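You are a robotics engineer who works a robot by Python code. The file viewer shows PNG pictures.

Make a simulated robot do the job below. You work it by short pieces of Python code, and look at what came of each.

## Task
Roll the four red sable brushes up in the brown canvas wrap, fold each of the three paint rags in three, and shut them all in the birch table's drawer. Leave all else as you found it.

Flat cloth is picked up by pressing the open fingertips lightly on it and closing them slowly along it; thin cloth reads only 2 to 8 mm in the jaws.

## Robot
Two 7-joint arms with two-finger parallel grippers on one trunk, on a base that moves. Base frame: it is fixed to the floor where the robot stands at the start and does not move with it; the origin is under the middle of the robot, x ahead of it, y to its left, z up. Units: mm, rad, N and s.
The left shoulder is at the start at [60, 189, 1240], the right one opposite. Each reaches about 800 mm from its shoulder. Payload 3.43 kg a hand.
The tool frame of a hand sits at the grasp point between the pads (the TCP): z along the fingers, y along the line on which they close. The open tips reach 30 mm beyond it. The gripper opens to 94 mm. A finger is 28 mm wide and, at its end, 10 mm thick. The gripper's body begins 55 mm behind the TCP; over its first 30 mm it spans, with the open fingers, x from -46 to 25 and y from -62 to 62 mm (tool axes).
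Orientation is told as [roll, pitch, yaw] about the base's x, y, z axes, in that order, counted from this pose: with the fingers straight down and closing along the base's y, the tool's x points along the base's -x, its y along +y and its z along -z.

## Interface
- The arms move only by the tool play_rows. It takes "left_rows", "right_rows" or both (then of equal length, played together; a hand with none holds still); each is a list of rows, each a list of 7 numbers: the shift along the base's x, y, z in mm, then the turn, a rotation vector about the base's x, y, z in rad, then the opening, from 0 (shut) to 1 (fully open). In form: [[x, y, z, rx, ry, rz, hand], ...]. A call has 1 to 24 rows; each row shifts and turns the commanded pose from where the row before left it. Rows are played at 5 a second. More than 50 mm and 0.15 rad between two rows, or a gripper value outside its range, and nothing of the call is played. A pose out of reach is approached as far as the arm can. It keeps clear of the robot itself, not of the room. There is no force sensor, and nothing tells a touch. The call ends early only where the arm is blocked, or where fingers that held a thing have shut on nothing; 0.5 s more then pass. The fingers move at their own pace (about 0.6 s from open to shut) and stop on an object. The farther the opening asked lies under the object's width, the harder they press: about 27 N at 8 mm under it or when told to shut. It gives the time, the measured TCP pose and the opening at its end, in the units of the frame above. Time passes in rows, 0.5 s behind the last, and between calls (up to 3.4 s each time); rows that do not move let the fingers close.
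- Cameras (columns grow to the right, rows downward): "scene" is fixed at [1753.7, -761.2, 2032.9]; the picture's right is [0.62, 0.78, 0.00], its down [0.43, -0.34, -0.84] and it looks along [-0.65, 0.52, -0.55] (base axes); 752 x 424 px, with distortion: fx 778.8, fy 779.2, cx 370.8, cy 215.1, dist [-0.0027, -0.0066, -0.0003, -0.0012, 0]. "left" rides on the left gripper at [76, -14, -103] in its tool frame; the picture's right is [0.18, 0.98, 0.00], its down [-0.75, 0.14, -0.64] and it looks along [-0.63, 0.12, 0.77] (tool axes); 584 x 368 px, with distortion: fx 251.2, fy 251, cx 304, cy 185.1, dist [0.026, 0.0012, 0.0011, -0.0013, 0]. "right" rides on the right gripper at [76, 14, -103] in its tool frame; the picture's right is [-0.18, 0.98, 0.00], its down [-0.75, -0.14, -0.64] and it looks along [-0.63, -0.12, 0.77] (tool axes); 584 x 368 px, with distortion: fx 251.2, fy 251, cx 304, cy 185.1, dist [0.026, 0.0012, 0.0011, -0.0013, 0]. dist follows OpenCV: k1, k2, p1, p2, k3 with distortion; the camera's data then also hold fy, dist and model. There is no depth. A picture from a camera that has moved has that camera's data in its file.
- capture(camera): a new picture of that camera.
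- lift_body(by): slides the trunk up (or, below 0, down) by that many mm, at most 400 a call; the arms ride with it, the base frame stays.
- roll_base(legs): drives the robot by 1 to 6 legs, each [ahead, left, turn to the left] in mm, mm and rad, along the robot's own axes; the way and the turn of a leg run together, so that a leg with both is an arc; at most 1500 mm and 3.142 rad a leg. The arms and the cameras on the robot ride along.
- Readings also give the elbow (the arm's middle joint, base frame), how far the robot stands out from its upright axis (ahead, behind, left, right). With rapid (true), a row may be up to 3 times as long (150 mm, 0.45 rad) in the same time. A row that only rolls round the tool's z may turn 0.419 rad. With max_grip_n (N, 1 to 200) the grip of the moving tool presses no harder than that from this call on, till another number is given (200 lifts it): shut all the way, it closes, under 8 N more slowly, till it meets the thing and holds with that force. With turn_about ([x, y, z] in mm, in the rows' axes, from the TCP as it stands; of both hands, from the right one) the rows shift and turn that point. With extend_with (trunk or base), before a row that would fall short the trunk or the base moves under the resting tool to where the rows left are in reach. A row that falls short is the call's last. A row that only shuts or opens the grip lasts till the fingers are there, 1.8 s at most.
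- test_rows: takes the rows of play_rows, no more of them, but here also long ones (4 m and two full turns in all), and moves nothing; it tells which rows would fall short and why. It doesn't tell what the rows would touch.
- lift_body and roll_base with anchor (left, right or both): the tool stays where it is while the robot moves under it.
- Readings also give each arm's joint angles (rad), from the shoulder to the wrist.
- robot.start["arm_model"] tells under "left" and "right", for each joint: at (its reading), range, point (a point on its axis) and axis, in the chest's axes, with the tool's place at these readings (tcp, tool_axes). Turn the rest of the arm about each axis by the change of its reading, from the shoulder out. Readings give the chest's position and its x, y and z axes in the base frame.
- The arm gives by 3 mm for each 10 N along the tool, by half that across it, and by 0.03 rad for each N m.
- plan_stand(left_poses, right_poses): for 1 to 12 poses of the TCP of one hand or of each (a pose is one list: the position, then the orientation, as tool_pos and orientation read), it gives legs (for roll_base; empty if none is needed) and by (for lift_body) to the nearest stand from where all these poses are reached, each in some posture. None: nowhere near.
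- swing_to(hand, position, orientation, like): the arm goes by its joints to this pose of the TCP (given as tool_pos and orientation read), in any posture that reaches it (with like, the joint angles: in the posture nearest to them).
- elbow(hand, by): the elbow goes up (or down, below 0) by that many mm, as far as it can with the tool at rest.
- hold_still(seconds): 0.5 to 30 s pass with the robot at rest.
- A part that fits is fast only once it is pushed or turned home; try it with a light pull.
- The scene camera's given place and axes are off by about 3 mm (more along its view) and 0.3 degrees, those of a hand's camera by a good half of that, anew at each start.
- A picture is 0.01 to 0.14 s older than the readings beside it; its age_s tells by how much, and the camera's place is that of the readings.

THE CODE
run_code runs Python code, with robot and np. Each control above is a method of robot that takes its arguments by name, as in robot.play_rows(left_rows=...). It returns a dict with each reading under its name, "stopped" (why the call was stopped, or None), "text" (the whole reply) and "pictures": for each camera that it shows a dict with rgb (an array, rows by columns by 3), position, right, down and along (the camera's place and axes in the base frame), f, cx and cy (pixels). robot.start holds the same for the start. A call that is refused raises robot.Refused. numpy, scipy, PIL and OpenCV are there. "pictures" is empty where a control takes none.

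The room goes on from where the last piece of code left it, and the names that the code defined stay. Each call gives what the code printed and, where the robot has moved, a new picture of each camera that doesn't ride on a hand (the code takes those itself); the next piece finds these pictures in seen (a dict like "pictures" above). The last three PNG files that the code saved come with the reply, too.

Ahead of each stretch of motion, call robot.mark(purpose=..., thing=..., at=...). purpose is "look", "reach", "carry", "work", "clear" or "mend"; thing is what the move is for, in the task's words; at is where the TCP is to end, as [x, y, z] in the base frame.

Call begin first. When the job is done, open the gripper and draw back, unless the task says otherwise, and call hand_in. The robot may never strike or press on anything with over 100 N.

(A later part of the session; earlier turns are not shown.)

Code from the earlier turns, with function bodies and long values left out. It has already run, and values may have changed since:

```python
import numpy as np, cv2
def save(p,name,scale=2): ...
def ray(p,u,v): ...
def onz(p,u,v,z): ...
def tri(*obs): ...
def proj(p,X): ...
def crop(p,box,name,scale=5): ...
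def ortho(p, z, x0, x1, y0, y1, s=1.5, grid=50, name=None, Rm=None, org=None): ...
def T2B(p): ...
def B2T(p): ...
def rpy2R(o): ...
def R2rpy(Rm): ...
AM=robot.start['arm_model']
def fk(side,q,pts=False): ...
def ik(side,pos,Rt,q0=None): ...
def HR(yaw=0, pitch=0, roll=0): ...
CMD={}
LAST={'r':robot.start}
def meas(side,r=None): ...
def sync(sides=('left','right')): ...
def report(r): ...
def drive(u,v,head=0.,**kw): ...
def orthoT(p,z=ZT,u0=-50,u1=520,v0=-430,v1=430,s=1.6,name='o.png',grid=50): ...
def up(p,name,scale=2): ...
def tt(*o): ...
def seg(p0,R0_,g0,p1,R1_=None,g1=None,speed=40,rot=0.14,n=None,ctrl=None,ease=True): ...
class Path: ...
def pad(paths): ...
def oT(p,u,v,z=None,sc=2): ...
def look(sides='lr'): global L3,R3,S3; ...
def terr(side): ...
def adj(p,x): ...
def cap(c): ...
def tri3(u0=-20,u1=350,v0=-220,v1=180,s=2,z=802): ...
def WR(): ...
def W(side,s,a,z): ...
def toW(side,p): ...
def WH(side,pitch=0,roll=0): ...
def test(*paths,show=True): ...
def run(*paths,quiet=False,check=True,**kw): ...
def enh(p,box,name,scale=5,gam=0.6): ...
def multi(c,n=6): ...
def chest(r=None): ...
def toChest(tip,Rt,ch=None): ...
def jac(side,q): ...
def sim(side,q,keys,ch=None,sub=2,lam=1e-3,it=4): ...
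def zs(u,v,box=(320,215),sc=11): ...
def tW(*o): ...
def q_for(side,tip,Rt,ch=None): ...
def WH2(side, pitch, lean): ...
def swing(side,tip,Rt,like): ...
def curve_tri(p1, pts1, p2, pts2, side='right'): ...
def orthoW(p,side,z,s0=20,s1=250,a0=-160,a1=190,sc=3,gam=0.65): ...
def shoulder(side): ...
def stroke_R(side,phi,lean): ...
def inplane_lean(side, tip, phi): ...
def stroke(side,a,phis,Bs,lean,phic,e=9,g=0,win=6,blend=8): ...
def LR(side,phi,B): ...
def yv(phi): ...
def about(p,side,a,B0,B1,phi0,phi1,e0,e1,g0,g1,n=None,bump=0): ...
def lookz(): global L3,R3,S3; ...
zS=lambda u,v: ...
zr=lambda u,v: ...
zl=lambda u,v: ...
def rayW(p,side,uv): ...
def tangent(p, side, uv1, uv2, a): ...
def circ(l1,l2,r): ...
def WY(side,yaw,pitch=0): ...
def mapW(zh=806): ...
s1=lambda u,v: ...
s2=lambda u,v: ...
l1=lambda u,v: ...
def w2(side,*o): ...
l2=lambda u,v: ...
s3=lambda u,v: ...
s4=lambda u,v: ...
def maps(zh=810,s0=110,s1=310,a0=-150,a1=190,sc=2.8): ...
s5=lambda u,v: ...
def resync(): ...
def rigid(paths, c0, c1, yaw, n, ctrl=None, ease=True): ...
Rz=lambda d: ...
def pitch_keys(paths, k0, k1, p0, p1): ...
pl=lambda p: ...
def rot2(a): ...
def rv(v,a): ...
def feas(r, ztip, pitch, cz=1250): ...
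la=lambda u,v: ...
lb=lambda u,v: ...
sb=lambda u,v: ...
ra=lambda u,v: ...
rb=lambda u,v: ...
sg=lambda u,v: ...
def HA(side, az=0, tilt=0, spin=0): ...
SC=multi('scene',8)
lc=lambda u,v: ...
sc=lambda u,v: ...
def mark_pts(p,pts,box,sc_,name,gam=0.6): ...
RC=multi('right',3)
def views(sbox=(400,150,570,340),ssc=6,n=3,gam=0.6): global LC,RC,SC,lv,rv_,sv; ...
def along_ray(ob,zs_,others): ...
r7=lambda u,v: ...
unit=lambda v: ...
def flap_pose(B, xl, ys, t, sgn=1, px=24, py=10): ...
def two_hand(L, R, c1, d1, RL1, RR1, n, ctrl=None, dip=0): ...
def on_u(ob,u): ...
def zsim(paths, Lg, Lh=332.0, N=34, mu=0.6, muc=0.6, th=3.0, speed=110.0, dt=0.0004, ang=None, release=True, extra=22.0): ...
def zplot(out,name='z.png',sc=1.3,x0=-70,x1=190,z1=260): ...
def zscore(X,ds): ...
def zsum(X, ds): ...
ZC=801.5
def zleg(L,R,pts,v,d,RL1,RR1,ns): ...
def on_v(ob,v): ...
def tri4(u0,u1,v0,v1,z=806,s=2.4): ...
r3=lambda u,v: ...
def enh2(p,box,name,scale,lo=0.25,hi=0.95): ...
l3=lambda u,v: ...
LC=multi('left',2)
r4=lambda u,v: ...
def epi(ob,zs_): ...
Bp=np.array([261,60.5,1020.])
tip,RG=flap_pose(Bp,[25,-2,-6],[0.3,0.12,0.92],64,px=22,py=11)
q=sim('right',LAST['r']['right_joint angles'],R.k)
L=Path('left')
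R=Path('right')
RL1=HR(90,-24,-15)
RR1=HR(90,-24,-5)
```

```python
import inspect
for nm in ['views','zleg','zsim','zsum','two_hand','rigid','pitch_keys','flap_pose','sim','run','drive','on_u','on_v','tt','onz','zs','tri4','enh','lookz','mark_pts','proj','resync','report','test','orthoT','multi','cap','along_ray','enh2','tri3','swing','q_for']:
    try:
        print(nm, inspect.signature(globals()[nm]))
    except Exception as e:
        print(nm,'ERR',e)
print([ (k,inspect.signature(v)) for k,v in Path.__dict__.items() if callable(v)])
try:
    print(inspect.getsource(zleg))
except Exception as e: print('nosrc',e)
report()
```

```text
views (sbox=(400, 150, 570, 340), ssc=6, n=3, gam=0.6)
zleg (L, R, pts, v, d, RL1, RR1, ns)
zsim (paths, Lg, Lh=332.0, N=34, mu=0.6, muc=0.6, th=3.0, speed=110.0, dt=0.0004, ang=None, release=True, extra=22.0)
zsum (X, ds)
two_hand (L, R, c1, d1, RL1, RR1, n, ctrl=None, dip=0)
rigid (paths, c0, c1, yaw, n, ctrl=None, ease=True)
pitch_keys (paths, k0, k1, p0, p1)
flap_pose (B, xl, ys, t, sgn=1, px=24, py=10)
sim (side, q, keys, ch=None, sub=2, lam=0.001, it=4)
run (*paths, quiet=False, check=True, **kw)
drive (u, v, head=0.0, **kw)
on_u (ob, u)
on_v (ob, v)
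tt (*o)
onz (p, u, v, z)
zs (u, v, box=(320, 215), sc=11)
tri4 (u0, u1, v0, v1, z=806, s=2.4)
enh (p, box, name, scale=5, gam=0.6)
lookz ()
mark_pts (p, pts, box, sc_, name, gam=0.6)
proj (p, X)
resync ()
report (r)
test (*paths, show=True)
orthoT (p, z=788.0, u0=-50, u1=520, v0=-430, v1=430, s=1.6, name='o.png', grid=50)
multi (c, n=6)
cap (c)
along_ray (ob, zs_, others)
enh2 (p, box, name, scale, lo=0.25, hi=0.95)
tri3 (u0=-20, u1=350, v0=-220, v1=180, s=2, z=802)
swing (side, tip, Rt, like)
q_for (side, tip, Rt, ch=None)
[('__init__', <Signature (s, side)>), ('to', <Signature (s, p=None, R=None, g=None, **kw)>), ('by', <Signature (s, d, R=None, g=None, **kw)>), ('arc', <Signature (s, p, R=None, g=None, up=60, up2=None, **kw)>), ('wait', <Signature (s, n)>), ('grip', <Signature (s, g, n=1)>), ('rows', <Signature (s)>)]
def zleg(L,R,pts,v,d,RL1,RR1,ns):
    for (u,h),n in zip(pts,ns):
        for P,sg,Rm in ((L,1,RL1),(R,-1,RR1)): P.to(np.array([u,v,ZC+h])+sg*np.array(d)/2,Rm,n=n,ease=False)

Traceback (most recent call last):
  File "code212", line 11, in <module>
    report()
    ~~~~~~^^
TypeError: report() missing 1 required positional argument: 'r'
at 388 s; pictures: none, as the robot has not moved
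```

```python
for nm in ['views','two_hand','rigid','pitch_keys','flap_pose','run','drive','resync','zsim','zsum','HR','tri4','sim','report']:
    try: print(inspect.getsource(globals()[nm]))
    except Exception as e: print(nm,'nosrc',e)
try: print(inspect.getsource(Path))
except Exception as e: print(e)
views((385,100,555,290),6)
```

```text
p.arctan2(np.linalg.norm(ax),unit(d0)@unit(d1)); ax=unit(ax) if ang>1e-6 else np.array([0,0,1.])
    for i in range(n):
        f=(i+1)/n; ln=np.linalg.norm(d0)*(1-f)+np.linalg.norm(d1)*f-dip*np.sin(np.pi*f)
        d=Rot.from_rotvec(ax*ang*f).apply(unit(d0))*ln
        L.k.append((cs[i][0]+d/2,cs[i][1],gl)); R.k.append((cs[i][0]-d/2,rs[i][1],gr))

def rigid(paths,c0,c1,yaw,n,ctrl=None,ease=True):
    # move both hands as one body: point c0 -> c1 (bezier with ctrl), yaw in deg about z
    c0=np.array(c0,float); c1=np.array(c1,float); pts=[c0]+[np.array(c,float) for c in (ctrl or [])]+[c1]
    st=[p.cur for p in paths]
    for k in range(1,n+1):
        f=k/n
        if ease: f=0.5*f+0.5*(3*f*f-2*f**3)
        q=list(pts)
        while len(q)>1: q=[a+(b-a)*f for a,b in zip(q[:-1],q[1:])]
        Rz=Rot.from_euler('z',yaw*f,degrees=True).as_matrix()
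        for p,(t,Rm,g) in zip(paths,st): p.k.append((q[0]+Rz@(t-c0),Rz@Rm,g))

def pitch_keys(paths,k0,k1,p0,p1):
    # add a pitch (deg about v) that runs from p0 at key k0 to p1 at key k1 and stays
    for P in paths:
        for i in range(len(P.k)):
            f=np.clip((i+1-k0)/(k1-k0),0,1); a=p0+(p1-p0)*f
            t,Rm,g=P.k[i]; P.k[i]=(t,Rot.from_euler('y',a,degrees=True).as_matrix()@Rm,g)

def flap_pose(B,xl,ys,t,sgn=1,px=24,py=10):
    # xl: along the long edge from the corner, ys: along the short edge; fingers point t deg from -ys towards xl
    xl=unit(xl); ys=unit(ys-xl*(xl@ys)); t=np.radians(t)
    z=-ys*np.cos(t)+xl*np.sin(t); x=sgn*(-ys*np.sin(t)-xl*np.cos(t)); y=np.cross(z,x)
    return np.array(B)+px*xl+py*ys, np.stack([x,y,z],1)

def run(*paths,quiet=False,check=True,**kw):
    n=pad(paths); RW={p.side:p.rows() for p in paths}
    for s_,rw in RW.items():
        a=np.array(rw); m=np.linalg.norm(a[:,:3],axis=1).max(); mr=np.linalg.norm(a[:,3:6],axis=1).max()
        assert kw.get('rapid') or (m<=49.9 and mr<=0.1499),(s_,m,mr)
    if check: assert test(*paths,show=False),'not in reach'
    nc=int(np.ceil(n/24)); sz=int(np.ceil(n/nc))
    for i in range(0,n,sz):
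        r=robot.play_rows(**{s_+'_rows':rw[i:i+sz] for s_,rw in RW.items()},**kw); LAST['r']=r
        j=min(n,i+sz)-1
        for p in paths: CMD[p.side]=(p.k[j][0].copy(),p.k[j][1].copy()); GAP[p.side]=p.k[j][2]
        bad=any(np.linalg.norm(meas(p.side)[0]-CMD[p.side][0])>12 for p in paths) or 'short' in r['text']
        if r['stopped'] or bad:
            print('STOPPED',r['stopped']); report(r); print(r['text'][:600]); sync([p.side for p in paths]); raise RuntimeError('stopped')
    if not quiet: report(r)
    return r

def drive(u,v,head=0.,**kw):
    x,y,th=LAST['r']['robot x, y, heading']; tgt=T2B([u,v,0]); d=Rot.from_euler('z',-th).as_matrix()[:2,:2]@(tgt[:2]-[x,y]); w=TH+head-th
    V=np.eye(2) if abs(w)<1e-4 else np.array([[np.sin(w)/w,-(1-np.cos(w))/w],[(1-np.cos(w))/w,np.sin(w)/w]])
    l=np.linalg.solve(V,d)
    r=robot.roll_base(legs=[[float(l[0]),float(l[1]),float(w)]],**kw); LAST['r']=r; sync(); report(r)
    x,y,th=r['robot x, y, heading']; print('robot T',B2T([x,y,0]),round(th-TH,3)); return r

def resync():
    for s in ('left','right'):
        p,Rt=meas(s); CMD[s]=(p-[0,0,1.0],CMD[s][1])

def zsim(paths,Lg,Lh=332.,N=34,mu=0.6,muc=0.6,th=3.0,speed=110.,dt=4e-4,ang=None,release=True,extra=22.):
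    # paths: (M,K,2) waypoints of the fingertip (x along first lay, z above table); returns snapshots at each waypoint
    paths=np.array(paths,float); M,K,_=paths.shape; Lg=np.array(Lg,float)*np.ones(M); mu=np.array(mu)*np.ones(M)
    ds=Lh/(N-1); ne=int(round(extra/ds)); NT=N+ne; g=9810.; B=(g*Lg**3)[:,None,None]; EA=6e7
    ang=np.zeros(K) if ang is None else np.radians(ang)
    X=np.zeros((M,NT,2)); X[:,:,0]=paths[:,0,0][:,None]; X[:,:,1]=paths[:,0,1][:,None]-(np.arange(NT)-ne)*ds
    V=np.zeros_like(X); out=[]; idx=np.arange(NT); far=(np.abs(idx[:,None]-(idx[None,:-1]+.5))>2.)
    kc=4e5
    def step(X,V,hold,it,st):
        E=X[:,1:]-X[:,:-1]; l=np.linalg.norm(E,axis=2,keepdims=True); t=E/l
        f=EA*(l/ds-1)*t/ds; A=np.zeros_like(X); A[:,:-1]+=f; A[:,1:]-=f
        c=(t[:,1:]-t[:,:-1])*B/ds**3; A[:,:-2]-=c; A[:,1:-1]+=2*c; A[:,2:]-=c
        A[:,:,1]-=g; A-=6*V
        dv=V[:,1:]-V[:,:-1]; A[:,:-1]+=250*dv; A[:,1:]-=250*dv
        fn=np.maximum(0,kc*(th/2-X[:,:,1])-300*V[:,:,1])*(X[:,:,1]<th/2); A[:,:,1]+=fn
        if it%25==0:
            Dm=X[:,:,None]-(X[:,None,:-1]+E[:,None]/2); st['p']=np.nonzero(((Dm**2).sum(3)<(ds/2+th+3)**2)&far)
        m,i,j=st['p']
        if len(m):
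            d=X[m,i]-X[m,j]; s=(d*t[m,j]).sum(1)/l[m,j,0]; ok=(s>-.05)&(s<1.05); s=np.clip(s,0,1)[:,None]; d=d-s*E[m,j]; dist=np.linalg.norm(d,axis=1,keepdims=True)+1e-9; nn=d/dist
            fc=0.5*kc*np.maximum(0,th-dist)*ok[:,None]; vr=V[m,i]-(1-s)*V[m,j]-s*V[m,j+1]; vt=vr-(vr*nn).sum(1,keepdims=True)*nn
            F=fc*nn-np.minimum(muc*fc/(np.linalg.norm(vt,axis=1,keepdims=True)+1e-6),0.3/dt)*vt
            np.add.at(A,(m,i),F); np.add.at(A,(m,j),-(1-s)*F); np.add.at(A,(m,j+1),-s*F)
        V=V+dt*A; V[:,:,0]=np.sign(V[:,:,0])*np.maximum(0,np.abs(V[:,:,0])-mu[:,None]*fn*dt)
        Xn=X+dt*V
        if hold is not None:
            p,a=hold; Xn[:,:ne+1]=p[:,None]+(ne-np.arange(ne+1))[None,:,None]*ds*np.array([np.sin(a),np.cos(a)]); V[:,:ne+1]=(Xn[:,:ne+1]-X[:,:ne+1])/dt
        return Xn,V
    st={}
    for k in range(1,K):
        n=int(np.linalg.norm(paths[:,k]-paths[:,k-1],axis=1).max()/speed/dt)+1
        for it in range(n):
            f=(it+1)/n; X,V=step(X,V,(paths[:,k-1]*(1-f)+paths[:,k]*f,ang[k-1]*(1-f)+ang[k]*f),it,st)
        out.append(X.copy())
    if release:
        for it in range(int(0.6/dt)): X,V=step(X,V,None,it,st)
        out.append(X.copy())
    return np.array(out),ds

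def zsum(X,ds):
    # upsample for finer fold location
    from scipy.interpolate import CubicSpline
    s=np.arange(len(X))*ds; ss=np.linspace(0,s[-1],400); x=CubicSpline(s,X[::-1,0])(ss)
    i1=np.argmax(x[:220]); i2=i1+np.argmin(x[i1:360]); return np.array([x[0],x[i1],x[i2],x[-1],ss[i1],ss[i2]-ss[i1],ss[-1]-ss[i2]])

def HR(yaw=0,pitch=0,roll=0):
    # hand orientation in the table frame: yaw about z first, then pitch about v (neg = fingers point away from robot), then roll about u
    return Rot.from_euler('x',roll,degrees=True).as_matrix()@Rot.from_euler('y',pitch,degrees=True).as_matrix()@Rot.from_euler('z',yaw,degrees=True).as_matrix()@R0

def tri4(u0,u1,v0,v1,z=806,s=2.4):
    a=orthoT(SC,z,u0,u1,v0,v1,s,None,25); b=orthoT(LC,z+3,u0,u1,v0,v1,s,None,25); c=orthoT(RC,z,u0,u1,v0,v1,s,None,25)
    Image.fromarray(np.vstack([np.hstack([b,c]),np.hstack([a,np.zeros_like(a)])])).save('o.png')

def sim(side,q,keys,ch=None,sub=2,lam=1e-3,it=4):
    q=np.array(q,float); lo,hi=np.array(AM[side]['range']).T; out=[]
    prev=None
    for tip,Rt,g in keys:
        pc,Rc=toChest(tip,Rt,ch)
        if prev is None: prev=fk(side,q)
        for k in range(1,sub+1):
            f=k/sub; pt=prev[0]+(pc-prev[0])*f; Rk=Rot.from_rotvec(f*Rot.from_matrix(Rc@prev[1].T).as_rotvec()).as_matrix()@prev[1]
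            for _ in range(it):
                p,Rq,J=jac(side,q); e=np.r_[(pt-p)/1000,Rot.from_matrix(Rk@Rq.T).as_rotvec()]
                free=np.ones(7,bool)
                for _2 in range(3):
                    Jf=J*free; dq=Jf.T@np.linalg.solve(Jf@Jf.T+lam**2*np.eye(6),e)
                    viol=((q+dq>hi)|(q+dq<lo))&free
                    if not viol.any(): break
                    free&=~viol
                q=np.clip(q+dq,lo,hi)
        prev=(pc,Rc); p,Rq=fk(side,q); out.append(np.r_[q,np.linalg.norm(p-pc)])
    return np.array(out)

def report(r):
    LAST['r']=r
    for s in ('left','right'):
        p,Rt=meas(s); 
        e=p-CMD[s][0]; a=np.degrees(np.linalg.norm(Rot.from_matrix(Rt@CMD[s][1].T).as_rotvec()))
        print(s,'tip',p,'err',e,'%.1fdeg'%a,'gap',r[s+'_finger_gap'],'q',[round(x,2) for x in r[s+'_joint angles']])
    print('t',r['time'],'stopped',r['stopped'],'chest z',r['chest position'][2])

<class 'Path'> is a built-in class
at 389 s; pictures: s.png, r.png, l.png
```

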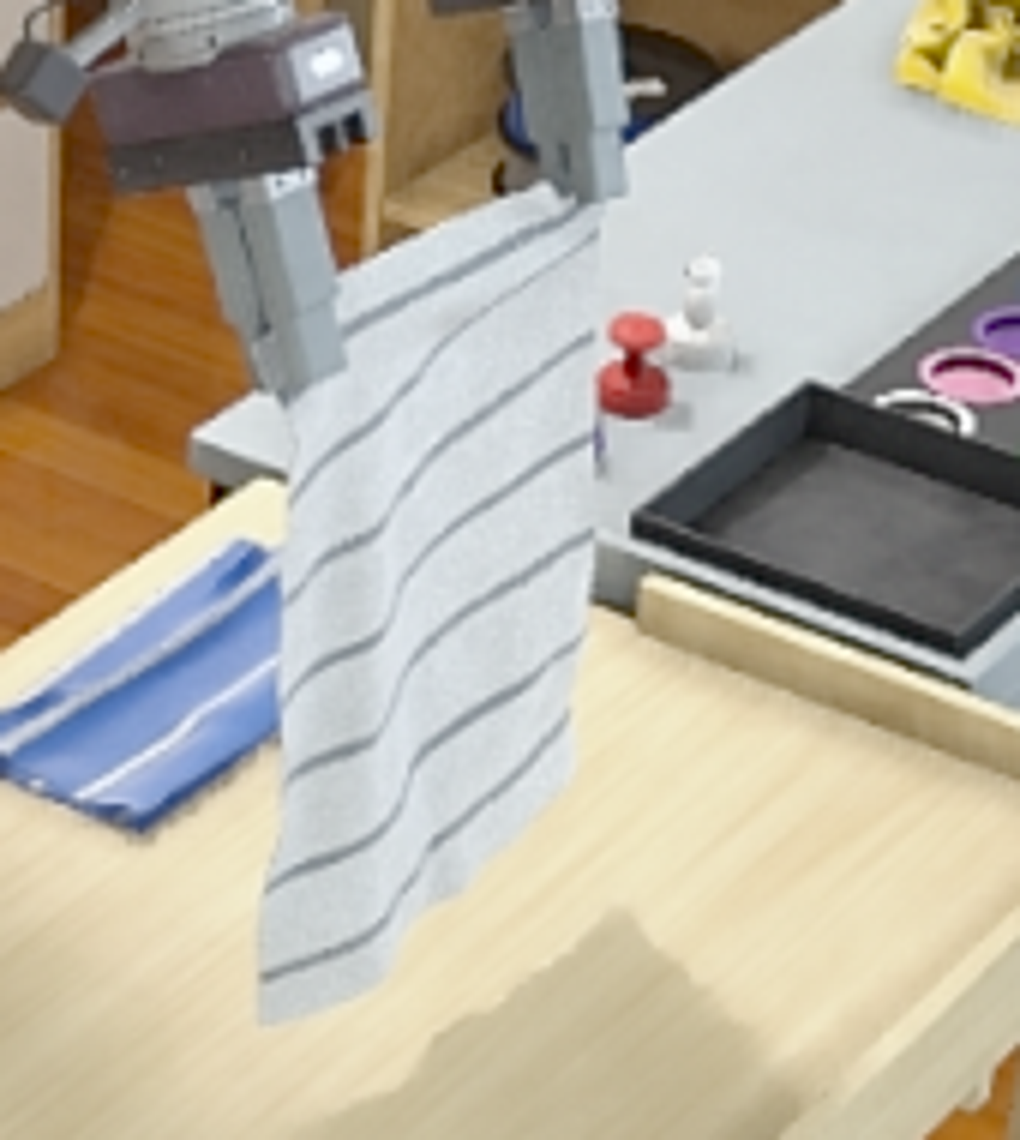

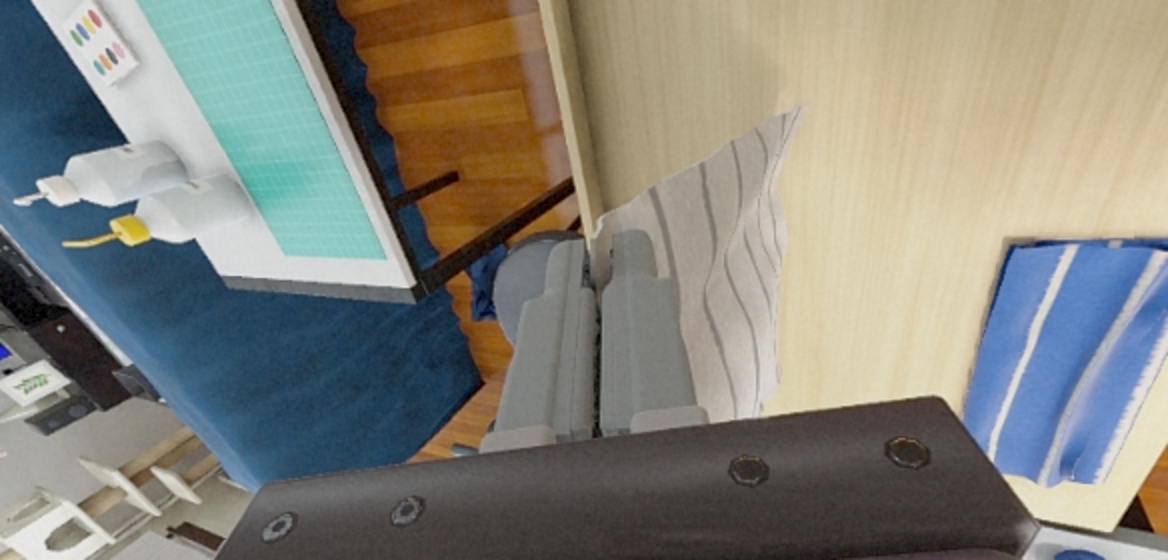

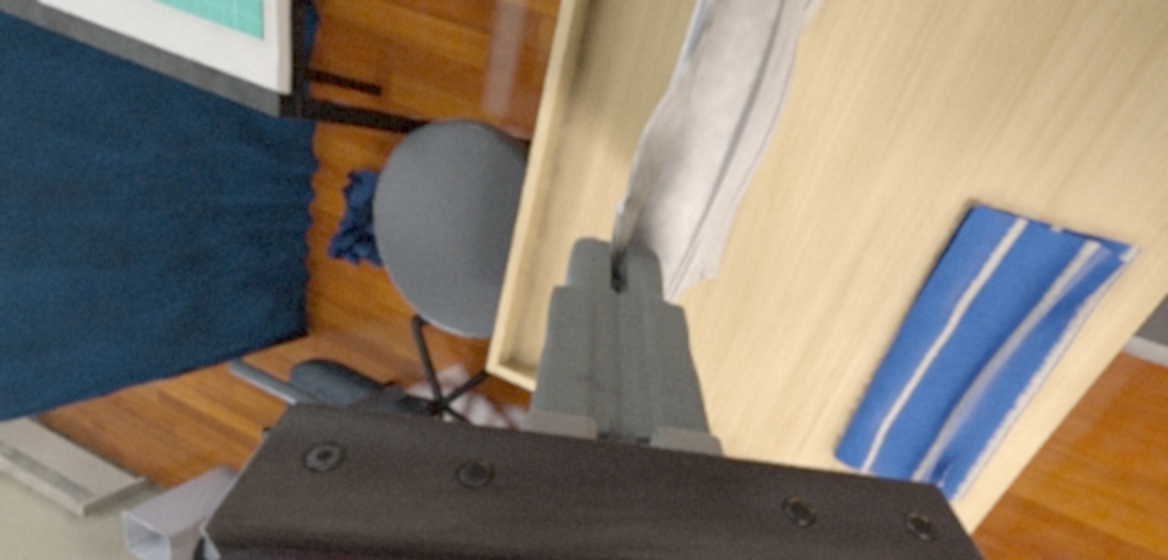

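```python
print(tt(sv(260,1020),rv_(803,106)))
# right edge stripes: right cam
for s_,r_ in [((297,500),(650,189)),((290,603),(700,162)),((285,700),(732,143)),((288,780),(758,128)),((268,890),(779,117)),((262,978),(795,110))]:
    print(tt(sv(*s_),rv_(*r_)))
print('left edge')
for s_ in [(598,232),(592,335),(590,435),(590,535),(583,638),(568,712),(573,770)]:
    print([on_v(sv(*s_),v).round(0) for v in (150,165)])
print('bottom')
for s_ in [(260,1020),(385,980),(420,912),(465,890),(573,770)]:
    print([on_u(sv(*s_),u).round(0) for u in (290,310,330)])
print(CMD['left'][0],CMD['right'][0])
```

```text
(array([295.29, -28.08, 835.6 ]), [0.9, 0.9])
(array([ 314.54,  -51.79, 1108.9 ]), [2.2, 2.2])
(array([ 310.74,  -47.48, 1058.65]), [1.9, 1.9])
(array([ 308.28,  -43.62, 1010.3 ]), [1.5, 1.5])
(array([305.79, -39.08, 967.42]), [3.9, 3.9])
(array([300.88, -35.78, 909.95]), [0.3, 0.3])
(array([297.34, -30.55, 860.23]), [1.1, 1.1])
left edge
[array([ 324.,  150., 1148.]), array([ 316.,  165., 1139.])]
[array([ 325.,  150., 1100.]), array([ 317.,  165., 1091.])]
[array([ 328.,  150., 1053.]), array([ 320.,  165., 1044.])]
[array([ 333.,  150., 1006.]), array([324., 165., 996.])]
[array([333., 150., 954.]), array([325., 165., 944.])]
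[array([329., 150., 914.]), array([321., 165., 903.])]
[array([334., 150., 886.]), array([326., 165., 875.])]
bottom
[array([290., -22., 829.]), array([310., -51., 856.]), array([330., -81., 883.])]
[array([290.,  76., 794.]), array([310.,  44., 821.]), array([330.,  12., 849.])]
[array([290., 102., 816.]), array([310.,  70., 844.]), array([330.,  37., 871.])]
[array([290., 139., 808.]), array([310., 106., 835.]), array([330.,  73., 862.])]
[array([290., 228., 827.]), array([310., 193., 854.]), array([330., 157., 880.])]
[ 314.5  153.5 1158. ] [ 309.5  -43.5 1158. ]
at 389 s; pictures: none, as the robot has not moved
```

```python
F=185.; VC=55.
def wp(u,h,v): return np.array([u,v,ZC+h])
L=Path('left'); R=Path('right')
L.to(wp(F+143,342-35,VC+98.5),HR(90,-22,-16),n=5); R.to(wp(F+143,342,VC-98.5),HR(90,-22,-7),n=5)
# dry run of the whole fold
L2=Path('left'); R2=Path('right'); L2.k=list(L.k); R2.k=list(R.k)
for P,dl,v,ro in ((L2,35,VC+98.5,-16),(R2,0,VC-98.5,-7)):
    P.to(wp(F-8,259-dl,v),HR(90,-14,ro),n=12,ease=False); P.to(wp(F+133,128-dl,v),HR(90,-10,ro),n=13,ease=False)
    P.to(wp(F+126,72-dl,v),HR(90,-15,ro),n=5); P.to(wp(F+42+dl,16,v),HR(90,-40,ro*0.6),n=10); P.to(wp(F-10+dl,50,v),HR(90,-40,ro*0.6),n=5)
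np.set_printoptions(linewidth=160,precision=2,suppress=True)
for P in (L2,R2):
    o=sim(P.side,LAST['r'][P.side+'_joint angles'],P.k); print(P.side); print(o[::3]); print('max step',np.abs(np.diff(o[:,:7],axis=0)).max(0))
print(np.array(AM['right']['range']).T)
```

```text
left
[[ 0.05  0.43  0.35  1.33  0.44  0.66  1.27  0.  ]
 [ 0.06  0.52  0.37  1.28  0.48  0.64  1.23  0.  ]
 [ 0.06  0.47  0.42  1.35  0.52  0.6   1.17  0.  ]
 [ 0.07  0.39  0.5   1.47  0.59  0.54  1.08  0.  ]
 [ 0.08  0.31  0.59  1.57  0.66  0.48  0.97  0.  ]
 [ 0.08  0.24  0.68  1.65  0.75  0.44  0.86  0.  ]
 [ 0.08  0.33  0.69  1.57  0.76  0.43  0.84  0.  ]
 [ 0.07  0.52  0.63  1.43  0.71  0.45  0.9   0.  ]
 [ 0.07  0.72  0.55  1.27  0.64  0.5   0.98  0.  ]
 [ 0.06  0.93  0.45  1.1   0.56  0.56  1.07  0.  ]
 [ 0.06  1.08  0.39  0.96  0.54  0.59  1.1   0.  ]
 [ 0.06  1.12  0.47  0.93  0.67  0.47  0.96  0.  ]
 [ 0.05  1.    0.71  0.89  0.97  0.32  0.66  0.  ]
 [ 0.03  0.79  1.24  0.58  1.35  0.22  0.3   0.  ]
 [ 0.01  0.71  1.65  0.21  1.87  0.17 -0.21  0.  ]
 [-0.01  0.64  1.65  0.45  2.74  0.32 -1.07  0.  ]
 [-0.01  0.43  1.64  0.79  2.85  0.44 -1.19  0.  ]]
max step [0.01 0.08 0.19 0.17 0.55 0.08 0.55]
right
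[[-0.36  0.65  0.03  1.37 -0.33  0.76 -1.03  0.  ]
 [-0.36  0.73  0.01  1.29 -0.33  0.81 -1.05  0.  ]
 [-0.37  0.68  0.04  1.37 -0.34  0.77 -1.01  0.  ]
 [-0.4   0.6   0.1   1.52 -0.37  0.69 -0.94  0.  ]
 [-0.42  0.53  0.16  1.65 -0.4   0.62 -0.86  0.  ]
 [-0.45  0.47  0.21  1.76 -0.43  0.56 -0.79  0.  ]
 [-0.44  0.56  0.22  1.7  -0.42  0.54 -0.8   0.  ]
 [-0.41  0.71  0.2   1.56 -0.38  0.55 -0.87  0.  ]
 [-0.38  0.88  0.16  1.39 -0.34  0.6  -0.94  0.  ]
 [-0.35  1.06  0.1   1.19 -0.29  0.67 -1.02  0.  ]
 [-0.34  1.2   0.07  1.05 -0.28  0.7  -1.04  0.  ]
 [-0.35  1.23  0.12  1.07 -0.38  0.56 -0.93  0.  ]
 [-0.37  1.13  0.28  1.17 -0.71  0.35 -0.57  0.  ]
 [-0.41  0.87  0.87  0.94 -1.38  0.27  0.13  0.  ]
 [-0.45  0.71  1.43  0.53 -1.75  0.32  0.53  0.  ]
 [-0.5   0.64  1.65  0.41 -2.    0.4   0.81  0.  ]
 [-0.55  0.44  1.64  0.73 -2.15  0.48  1.03  0.  ]]
max step [0.02 0.1  0.24 0.14 0.24 0.09 0.25]
[[-2.25 -0.31 -0.45  0.03 -2.86 -2.01 -3.  ]
 [ 2.25  2.71  1.66  2.57  2.86  0.96  3.  ]]
at 389 s; pictures: none, as the robot has not moved
```

```python
robot.mark(purpose='work',thing='white paint rag',at=T2B(wp(F+143,342,VC-98.5)+[0,0,30]).tolist())
run(L,R,max_grip_n=18)
views((385,100,555,290),6)
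```

```text
left tip [ 327.76  153.6  1109.74] err [-0.24  0.1   1.24] 0.4deg gap 2.9 q [0.06, 0.52, 0.37, 1.28, 0.49, 0.63, 1.22]
right tip [ 328.49  -42.04 1144.02] err [0.49 1.46 0.52] 0.3deg gap 6.2 q [-0.36, 0.73, 0.01, 1.28, -0.33, 0.82, -1.04]
t 390.0 stopped None chest z 1236.1
at 391 s; pictures: scene, s.png, r.png, l.png
```

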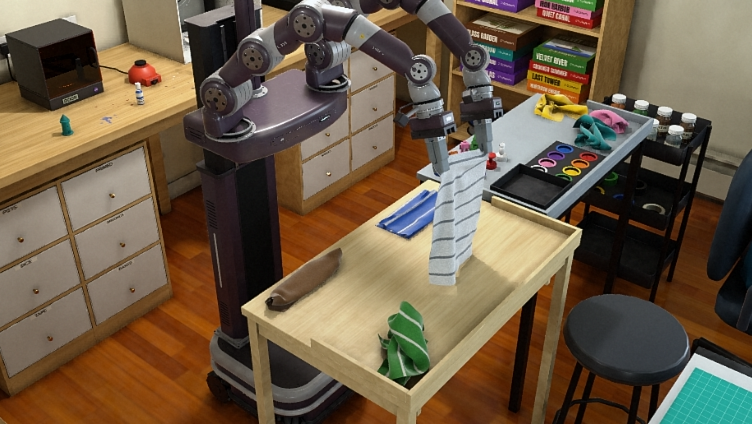

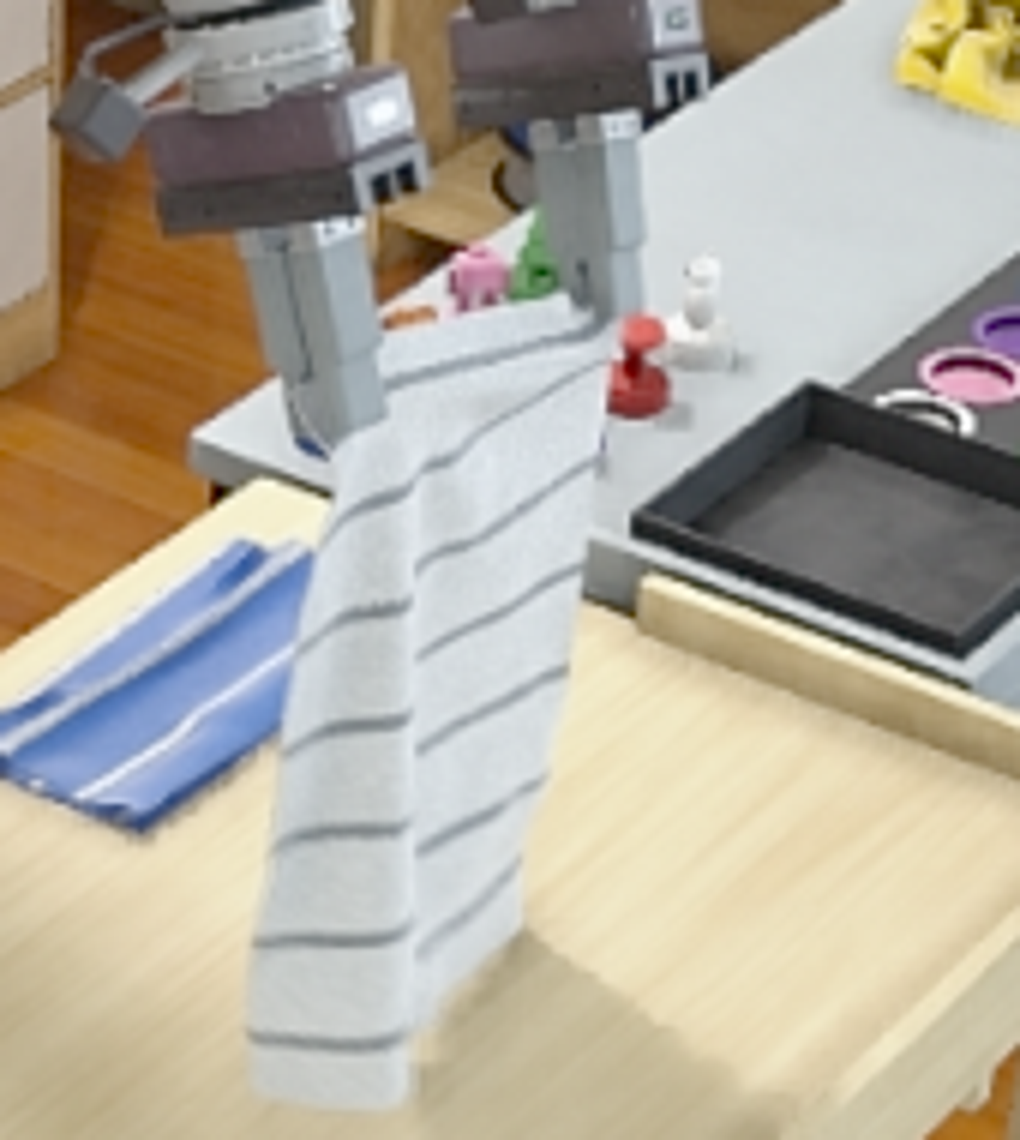

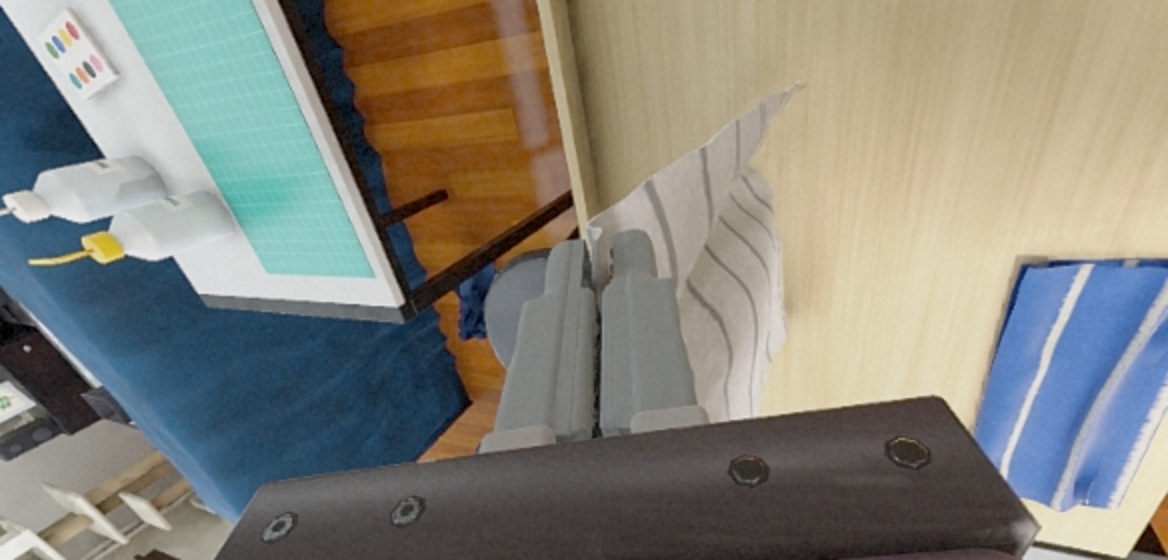

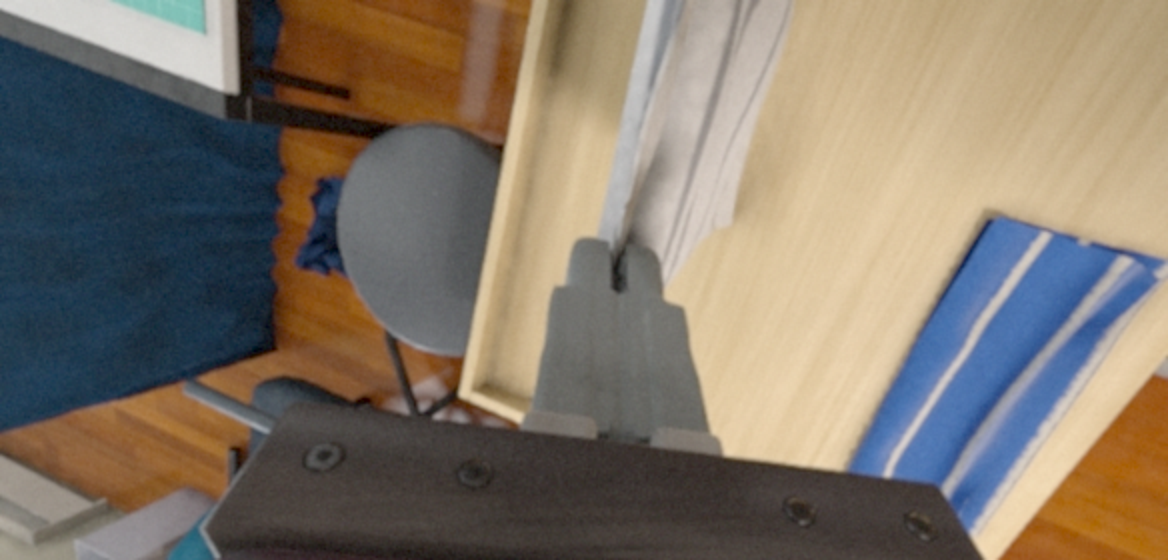

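```python
print(tt(sv(252,1092),rv_(803,85)))
for s_ in [(252,1092),(330,1108),(408,1100),(415,1035),(470,975),(520,925)]:
    print(s_,[onz(SC,*(np.array(s_)/6+[385,100]),z).round(0) for z in (803,815,825)])
enh(RC,(280,20,440,230),'r.png',5,0.8); enh(LC,(270,0,430,170),'l.png',6,0.8); enh(SC,(425,135,500,205),'s.png',13,1.3)
```

```text
(array([306.7 , -50.21, 815.71]), [0.0, 0.0])
(252, 1092) [array([606., 334., 803.]), array([618., 323., 815.]), array([627., 314., 825.])]
(330, 1108) [array([636., 352., 803.]), array([646., 341., 815.]), array([656., 332., 825.])]
(408, 1100) [array([652., 382., 803.]), array([663., 370., 815.]), array([672., 361., 825.])]
(415, 1035) [array([621., 416., 803.]), array([632., 404., 815.]), array([641., 395., 825.])]
(470, 975) [array([605., 465., 803.]), array([616., 453., 815.]), array([625., 443., 825.])]
(520, 925) [array([592., 509., 803.]), array([603., 496., 815.]), array([613., 486., 825.])]
at 391 s; pictures: r.png, l.png, s.png
```

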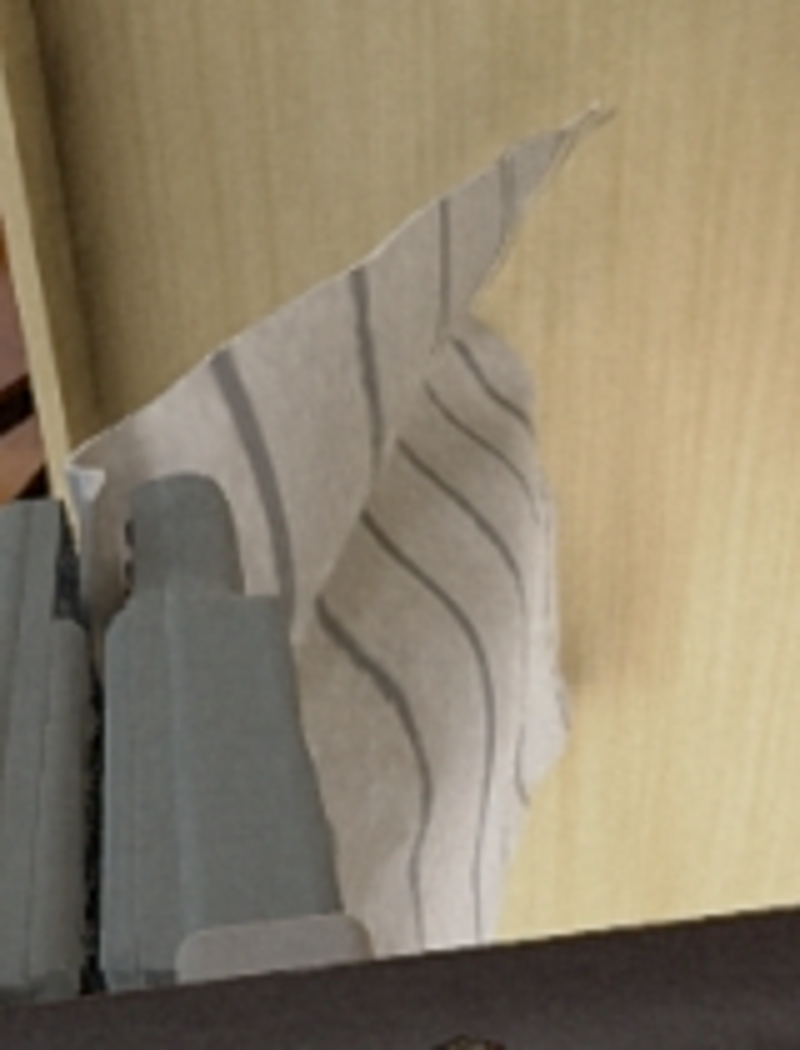

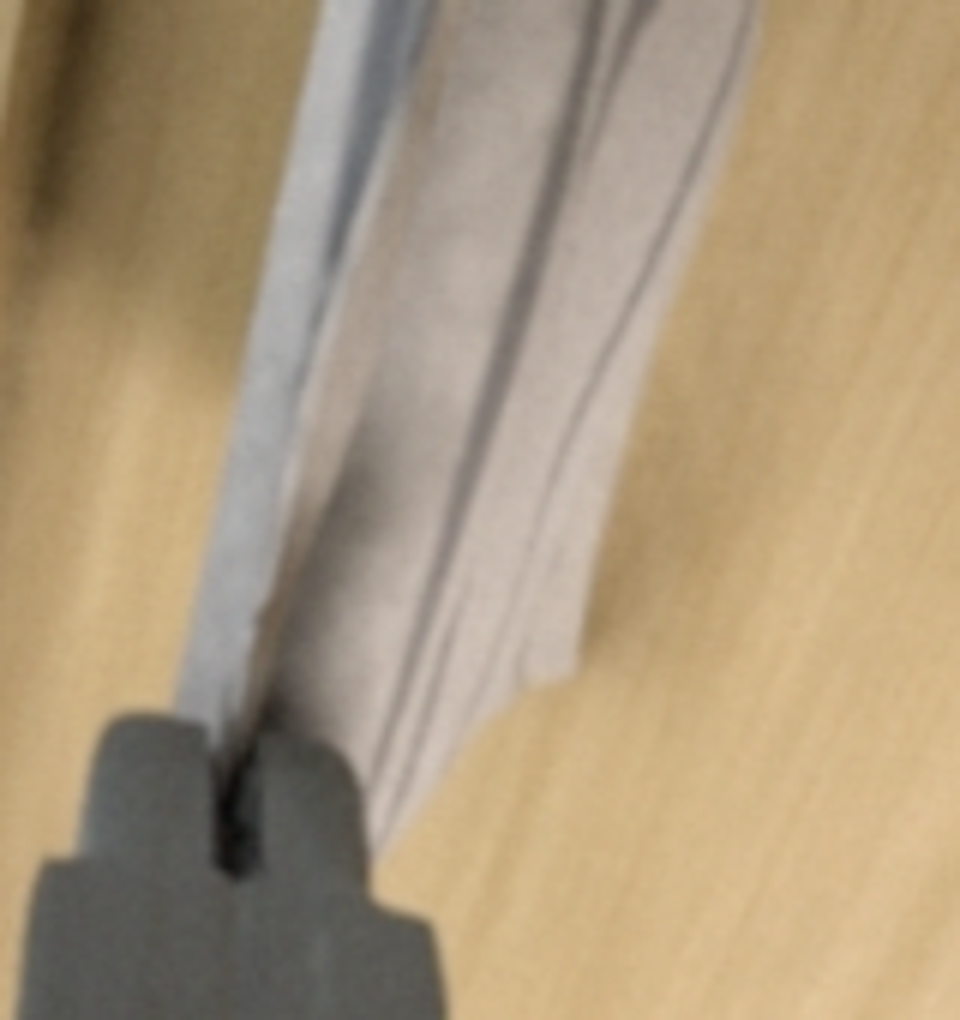

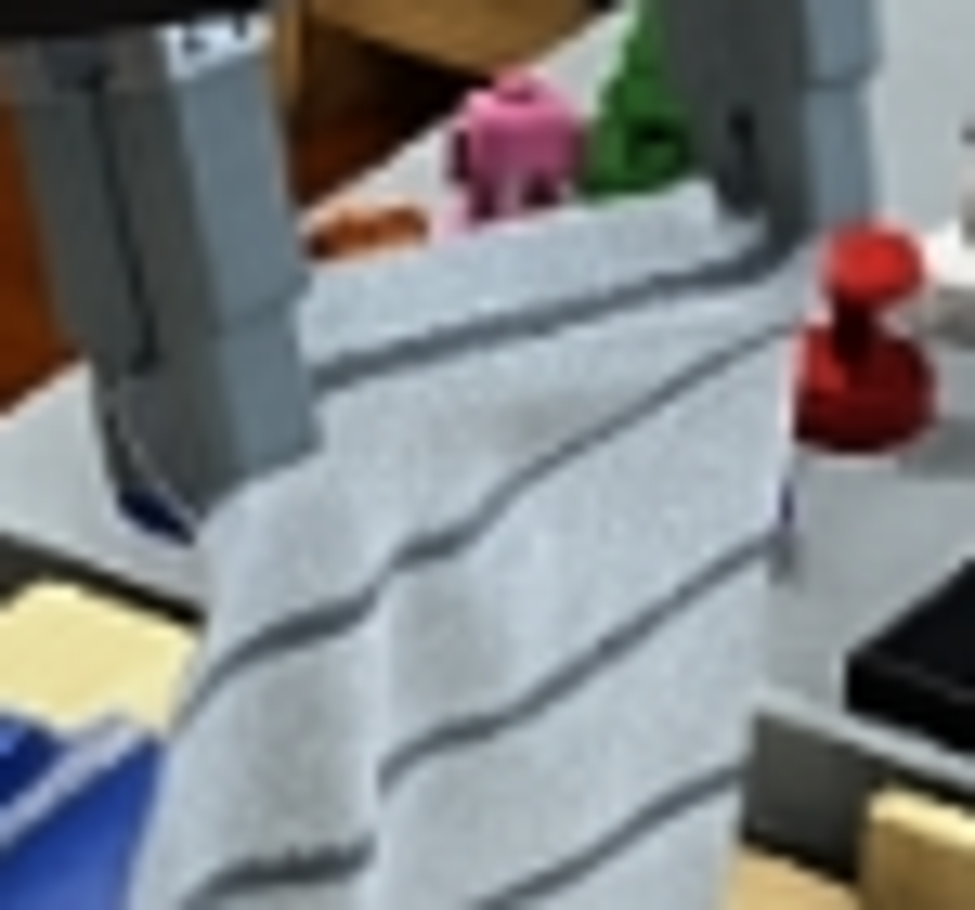

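```python
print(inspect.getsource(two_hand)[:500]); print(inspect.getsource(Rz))
for al in (20,35,50):
    f=np.array([-np.sin(np.radians(al)),np.cos(np.radians(al)),0]); pr=np.array([335,-45,1222.]); pl=pr+192*(np.sin(np.radians(50))*f+[0,0,-np.cos(np.radians(50))])
    RR=Rz(al)@HR(90,-10,-32); RL=Rz(al)@HR(90,-10,-45)
    L=Path('left'); R=Path('right'); two_hand(L,R,(pl+pr)/2,pl-pr,RL,RR,10,dip=3)
    L.by([0,0,0],g=28,n=2); L.by(-RL[:,2]*45+f*45,n=5)
    B=pr+215*(np.sin(np.radians(25))*f+[0,0,-np.cos(np.radians(25))]); ys=unit(pr-B); xl=unit(-f*np.cos(np.radians(25))+[0,0,-np.sin(np.radians(25))])
    p,Rp=flap_pose(B,xl,ys,80,px=26,py=14)
    n0=len(L.k)
    # turn via yaw 0
    Rm=Rz(al)@HR(0,-10,-50)
    L.to((L.cur[0]+p-70*Rp[:,2])/2,Rm,n=11); L.to(p-70*Rp[:,2],Rp,n=11); L.to(p,Rp,n=5)
    print('al',al,'B',B,'pl',pl)
    o=sim('left',LAST['r']['left_joint angles'],L.k); print(o[[9,n0-1,n0+10,n0+21,-1]]); print(np.abs(np.diff(o[:,:7],axis=0)).max(0))
    o=sim('right',LAST['r']['right_joint angles'],R.k); print(o[[4,-1]])
```

```text
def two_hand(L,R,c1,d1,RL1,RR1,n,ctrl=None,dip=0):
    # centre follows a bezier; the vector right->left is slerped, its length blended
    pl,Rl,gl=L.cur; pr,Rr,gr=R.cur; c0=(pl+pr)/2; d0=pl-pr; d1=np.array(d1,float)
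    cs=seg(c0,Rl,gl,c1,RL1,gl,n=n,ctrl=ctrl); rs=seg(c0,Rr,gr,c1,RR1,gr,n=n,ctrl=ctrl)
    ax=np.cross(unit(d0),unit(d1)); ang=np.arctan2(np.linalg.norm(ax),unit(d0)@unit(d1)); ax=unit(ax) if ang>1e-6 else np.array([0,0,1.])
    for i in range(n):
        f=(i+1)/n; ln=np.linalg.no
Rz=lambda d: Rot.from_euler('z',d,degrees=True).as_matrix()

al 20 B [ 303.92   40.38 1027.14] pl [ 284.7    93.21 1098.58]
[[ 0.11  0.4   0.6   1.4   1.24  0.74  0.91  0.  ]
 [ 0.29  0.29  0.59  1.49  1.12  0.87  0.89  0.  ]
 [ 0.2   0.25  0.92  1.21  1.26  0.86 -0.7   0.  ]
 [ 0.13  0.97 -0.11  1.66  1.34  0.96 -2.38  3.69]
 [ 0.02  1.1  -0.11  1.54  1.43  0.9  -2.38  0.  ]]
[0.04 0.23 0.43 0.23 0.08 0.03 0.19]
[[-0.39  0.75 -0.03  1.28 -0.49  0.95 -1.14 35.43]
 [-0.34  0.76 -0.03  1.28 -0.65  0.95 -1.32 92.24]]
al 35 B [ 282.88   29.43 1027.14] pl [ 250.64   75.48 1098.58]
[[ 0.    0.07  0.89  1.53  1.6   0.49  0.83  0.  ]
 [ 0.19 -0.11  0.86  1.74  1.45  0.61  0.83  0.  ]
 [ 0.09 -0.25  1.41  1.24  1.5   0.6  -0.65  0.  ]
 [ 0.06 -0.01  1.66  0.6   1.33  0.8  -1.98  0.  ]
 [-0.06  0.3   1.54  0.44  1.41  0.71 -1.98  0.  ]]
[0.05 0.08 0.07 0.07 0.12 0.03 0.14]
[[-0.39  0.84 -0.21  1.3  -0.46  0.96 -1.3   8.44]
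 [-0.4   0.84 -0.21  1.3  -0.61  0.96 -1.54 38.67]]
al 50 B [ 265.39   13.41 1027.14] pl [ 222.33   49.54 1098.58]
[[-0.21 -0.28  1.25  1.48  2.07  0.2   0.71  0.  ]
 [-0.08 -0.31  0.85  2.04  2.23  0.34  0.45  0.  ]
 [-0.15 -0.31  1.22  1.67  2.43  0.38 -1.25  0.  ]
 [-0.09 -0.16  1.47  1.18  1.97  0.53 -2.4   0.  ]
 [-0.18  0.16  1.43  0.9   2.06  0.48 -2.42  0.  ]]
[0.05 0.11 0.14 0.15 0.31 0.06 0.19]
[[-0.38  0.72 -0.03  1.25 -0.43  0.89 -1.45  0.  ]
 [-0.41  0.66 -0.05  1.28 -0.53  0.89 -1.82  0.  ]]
at 391 s; pictures: none, as the robot has not moved
```

```python
for al,pr,pit,ro in ((25,[315,-50,1218.],-22,-28),(20,[305,-60,1218.],-25,-28),(25,[300,-80,1218.],-22,-30)):
    f=np.array([-np.sin(np.radians(al)),np.cos(np.radians(al)),0]); pr=np.array(pr); pl=pr+192*(np.sin(np.radians(50))*f+[0,0,-np.cos(np.radians(50))])
    RR=Rz(al)@HR(90,pit,ro); RL=Rz(al)@HR(90,-10,-45)
    L=Path('left'); R=Path('right'); two_hand(L,R,(pl+pr)/2,pl-pr,RL,RR,10,dip=3)
    L.by([0,0,0],g=28,n=2); L.by(-RL[:,2]*45+f*45,n=5)
    B=pr+215*(np.sin(np.radians(25))*f+[0,0,-np.cos(np.radians(25))]); ys=unit(pr-B); xl=unit(-f*np.cos(np.radians(25))+[0,0,-np.sin(np.radians(25))])
    p,Rp=flap_pose(B,xl,ys,72,px=26,py=14)
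    n0=len(L.k)
    Rm=Rz(al)@HR(0,-10,-50)
    L.to((L.cur[0]+p-70*Rp[:,2])/2,Rm,n=11); L.to(p-70*Rp[:,2],Rp,n=11); L.to(p,Rp,n=5)
    print('al',al,'B',B,'pl',pl,'zR',RR[:,2])
    o=sim('left',LAST['r']['left_joint angles'],L.k); print(o[[9,n0-1,n0+10,n0+21,-1]]); print(np.abs(np.diff(o[:,:7],axis=0)).max(0))
    o=sim('right',LAST['r']['right_joint angles'],R.k); print(o[[4,-1]])
```

```text
al 25 B [ 276.6    32.35 1023.14] pl [ 252.84   83.3  1094.58] zR [ 0.52 -0.24 -0.82]
[[ 0.08  0.22  0.75  1.52  1.41  0.64  0.81  0.  ]
 [ 0.27  0.09  0.73  1.65  1.26  0.77  0.81  0.  ]
 [ 0.16  0.    1.14  1.29  1.38  0.76 -0.74  0.  ]
 [ 0.05  0.2   1.25  0.8   1.09  0.87 -1.92  0.  ]
 [-0.06  0.41  1.21  0.67  1.16  0.78 -1.93  0.  ]]
[0.05 0.05 0.04 0.05 0.1  0.03 0.15]
[[-0.39  0.66 -0.    1.32 -0.48  0.85 -1.19  0.  ]
 [-0.44  0.58 -0.    1.39 -0.62  0.85 -1.32  0.  ]]
al 20 B [ 273.92   25.38 1023.14] pl [ 254.7    78.21 1094.58] zR [ 0.54 -0.26 -0.8 ]
[[ 0.08  0.28  0.69  1.49  1.33  0.7   0.82  0.  ]
 [ 0.28  0.17  0.67  1.6   1.18  0.83  0.81  0.  ]
 [ 0.17  0.1   1.04  1.28  1.32  0.82 -0.75  0.  ]
 [ 0.05  0.28  1.15  0.83  1.06  0.93 -1.97  0.  ]
 [-0.06  0.47  1.11  0.71  1.14  0.83 -1.97  0.  ]]
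[0.05 0.05 0.04 0.04 0.09 0.03 0.15]
[[-0.4   0.63  0.01  1.36 -0.51  0.82 -1.12  0.  ]
 [-0.44  0.52  0.03  1.47 -0.7   0.81 -1.18  0.  ]]
al 25 B [ 261.6     2.35 1023.14] pl [ 237.84   53.3  1094.58] zR [ 0.54 -0.26 -0.8 ]
[[-0.    0.14  0.82  1.55  1.49  0.59  0.79  0.  ]
 [ 0.2  -0.    0.78  1.71  1.33  0.71  0.79  0.  ]
 [ 0.08 -0.11  1.24  1.3   1.43  0.71 -0.73  0.  ]
 [-0.02  0.1   1.37  0.79  1.11  0.82 -1.89  0.  ]
 [-0.13  0.34  1.32  0.64  1.18  0.73 -1.89  0.  ]]
[0.05 0.06 0.05 0.05 0.11 0.03 0.15]
[[-0.38  0.61  0.02  1.39 -0.51  0.82 -1.18  0.  ]
 [-0.41  0.48  0.04  1.52 -0.7   0.78 -1.28  0.  ]]
at 391 s; pictures: none, as the robot has not moved
```

```python
al,pr,pit,ro=25,np.array([315,-50,1218.]),-22,-28
f=np.array([-np.sin(np.radians(al)),np.cos(np.radians(al)),0]); pl=pr+191*(np.sin(np.radians(48))*f+[0,0,-np.cos(np.radians(48))])
RR=Rz(al)@HR(90,pit,ro); RL=Rz(al)@HR(90,-10,-45)
L=Path('left'); R=Path('right'); two_hand(L,R,(pl+pr)/2,pl-pr,RL,RR,10,dip=3)
L.by([0,0,0],g=30,n=2); L.by(-RL[:,2]*45+f*45,n=5)
robot.mark(purpose='mend',thing='white paint rag (left pinch too deep, grip anew)',at=T2B(L.cur[0]-30*RL[:,2]).tolist())
try: run(L,R,max_grip_n=18)
except RuntimeError as e: print(e)
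views((370,80,540,290),5)
```

```text
left tip [ 214.85  145.37 1122.94] err [-0.82  0.85  1.41] 0.2deg gap 30.0 q [0.25, 0.05, 0.79, 1.61, 1.26, 0.75, 0.82]
right tip [ 314.66  -49.47 1218.67] err [-0.34  0.53  0.67] 0.3deg gap 6.0 q [-0.43, 0.58, -0.02, 1.41, -0.62, 0.84, -1.32]
t 396.1 stopped None chest z 1237.9
at 397 s; pictures: scene, s.png, r.png, l.png
```

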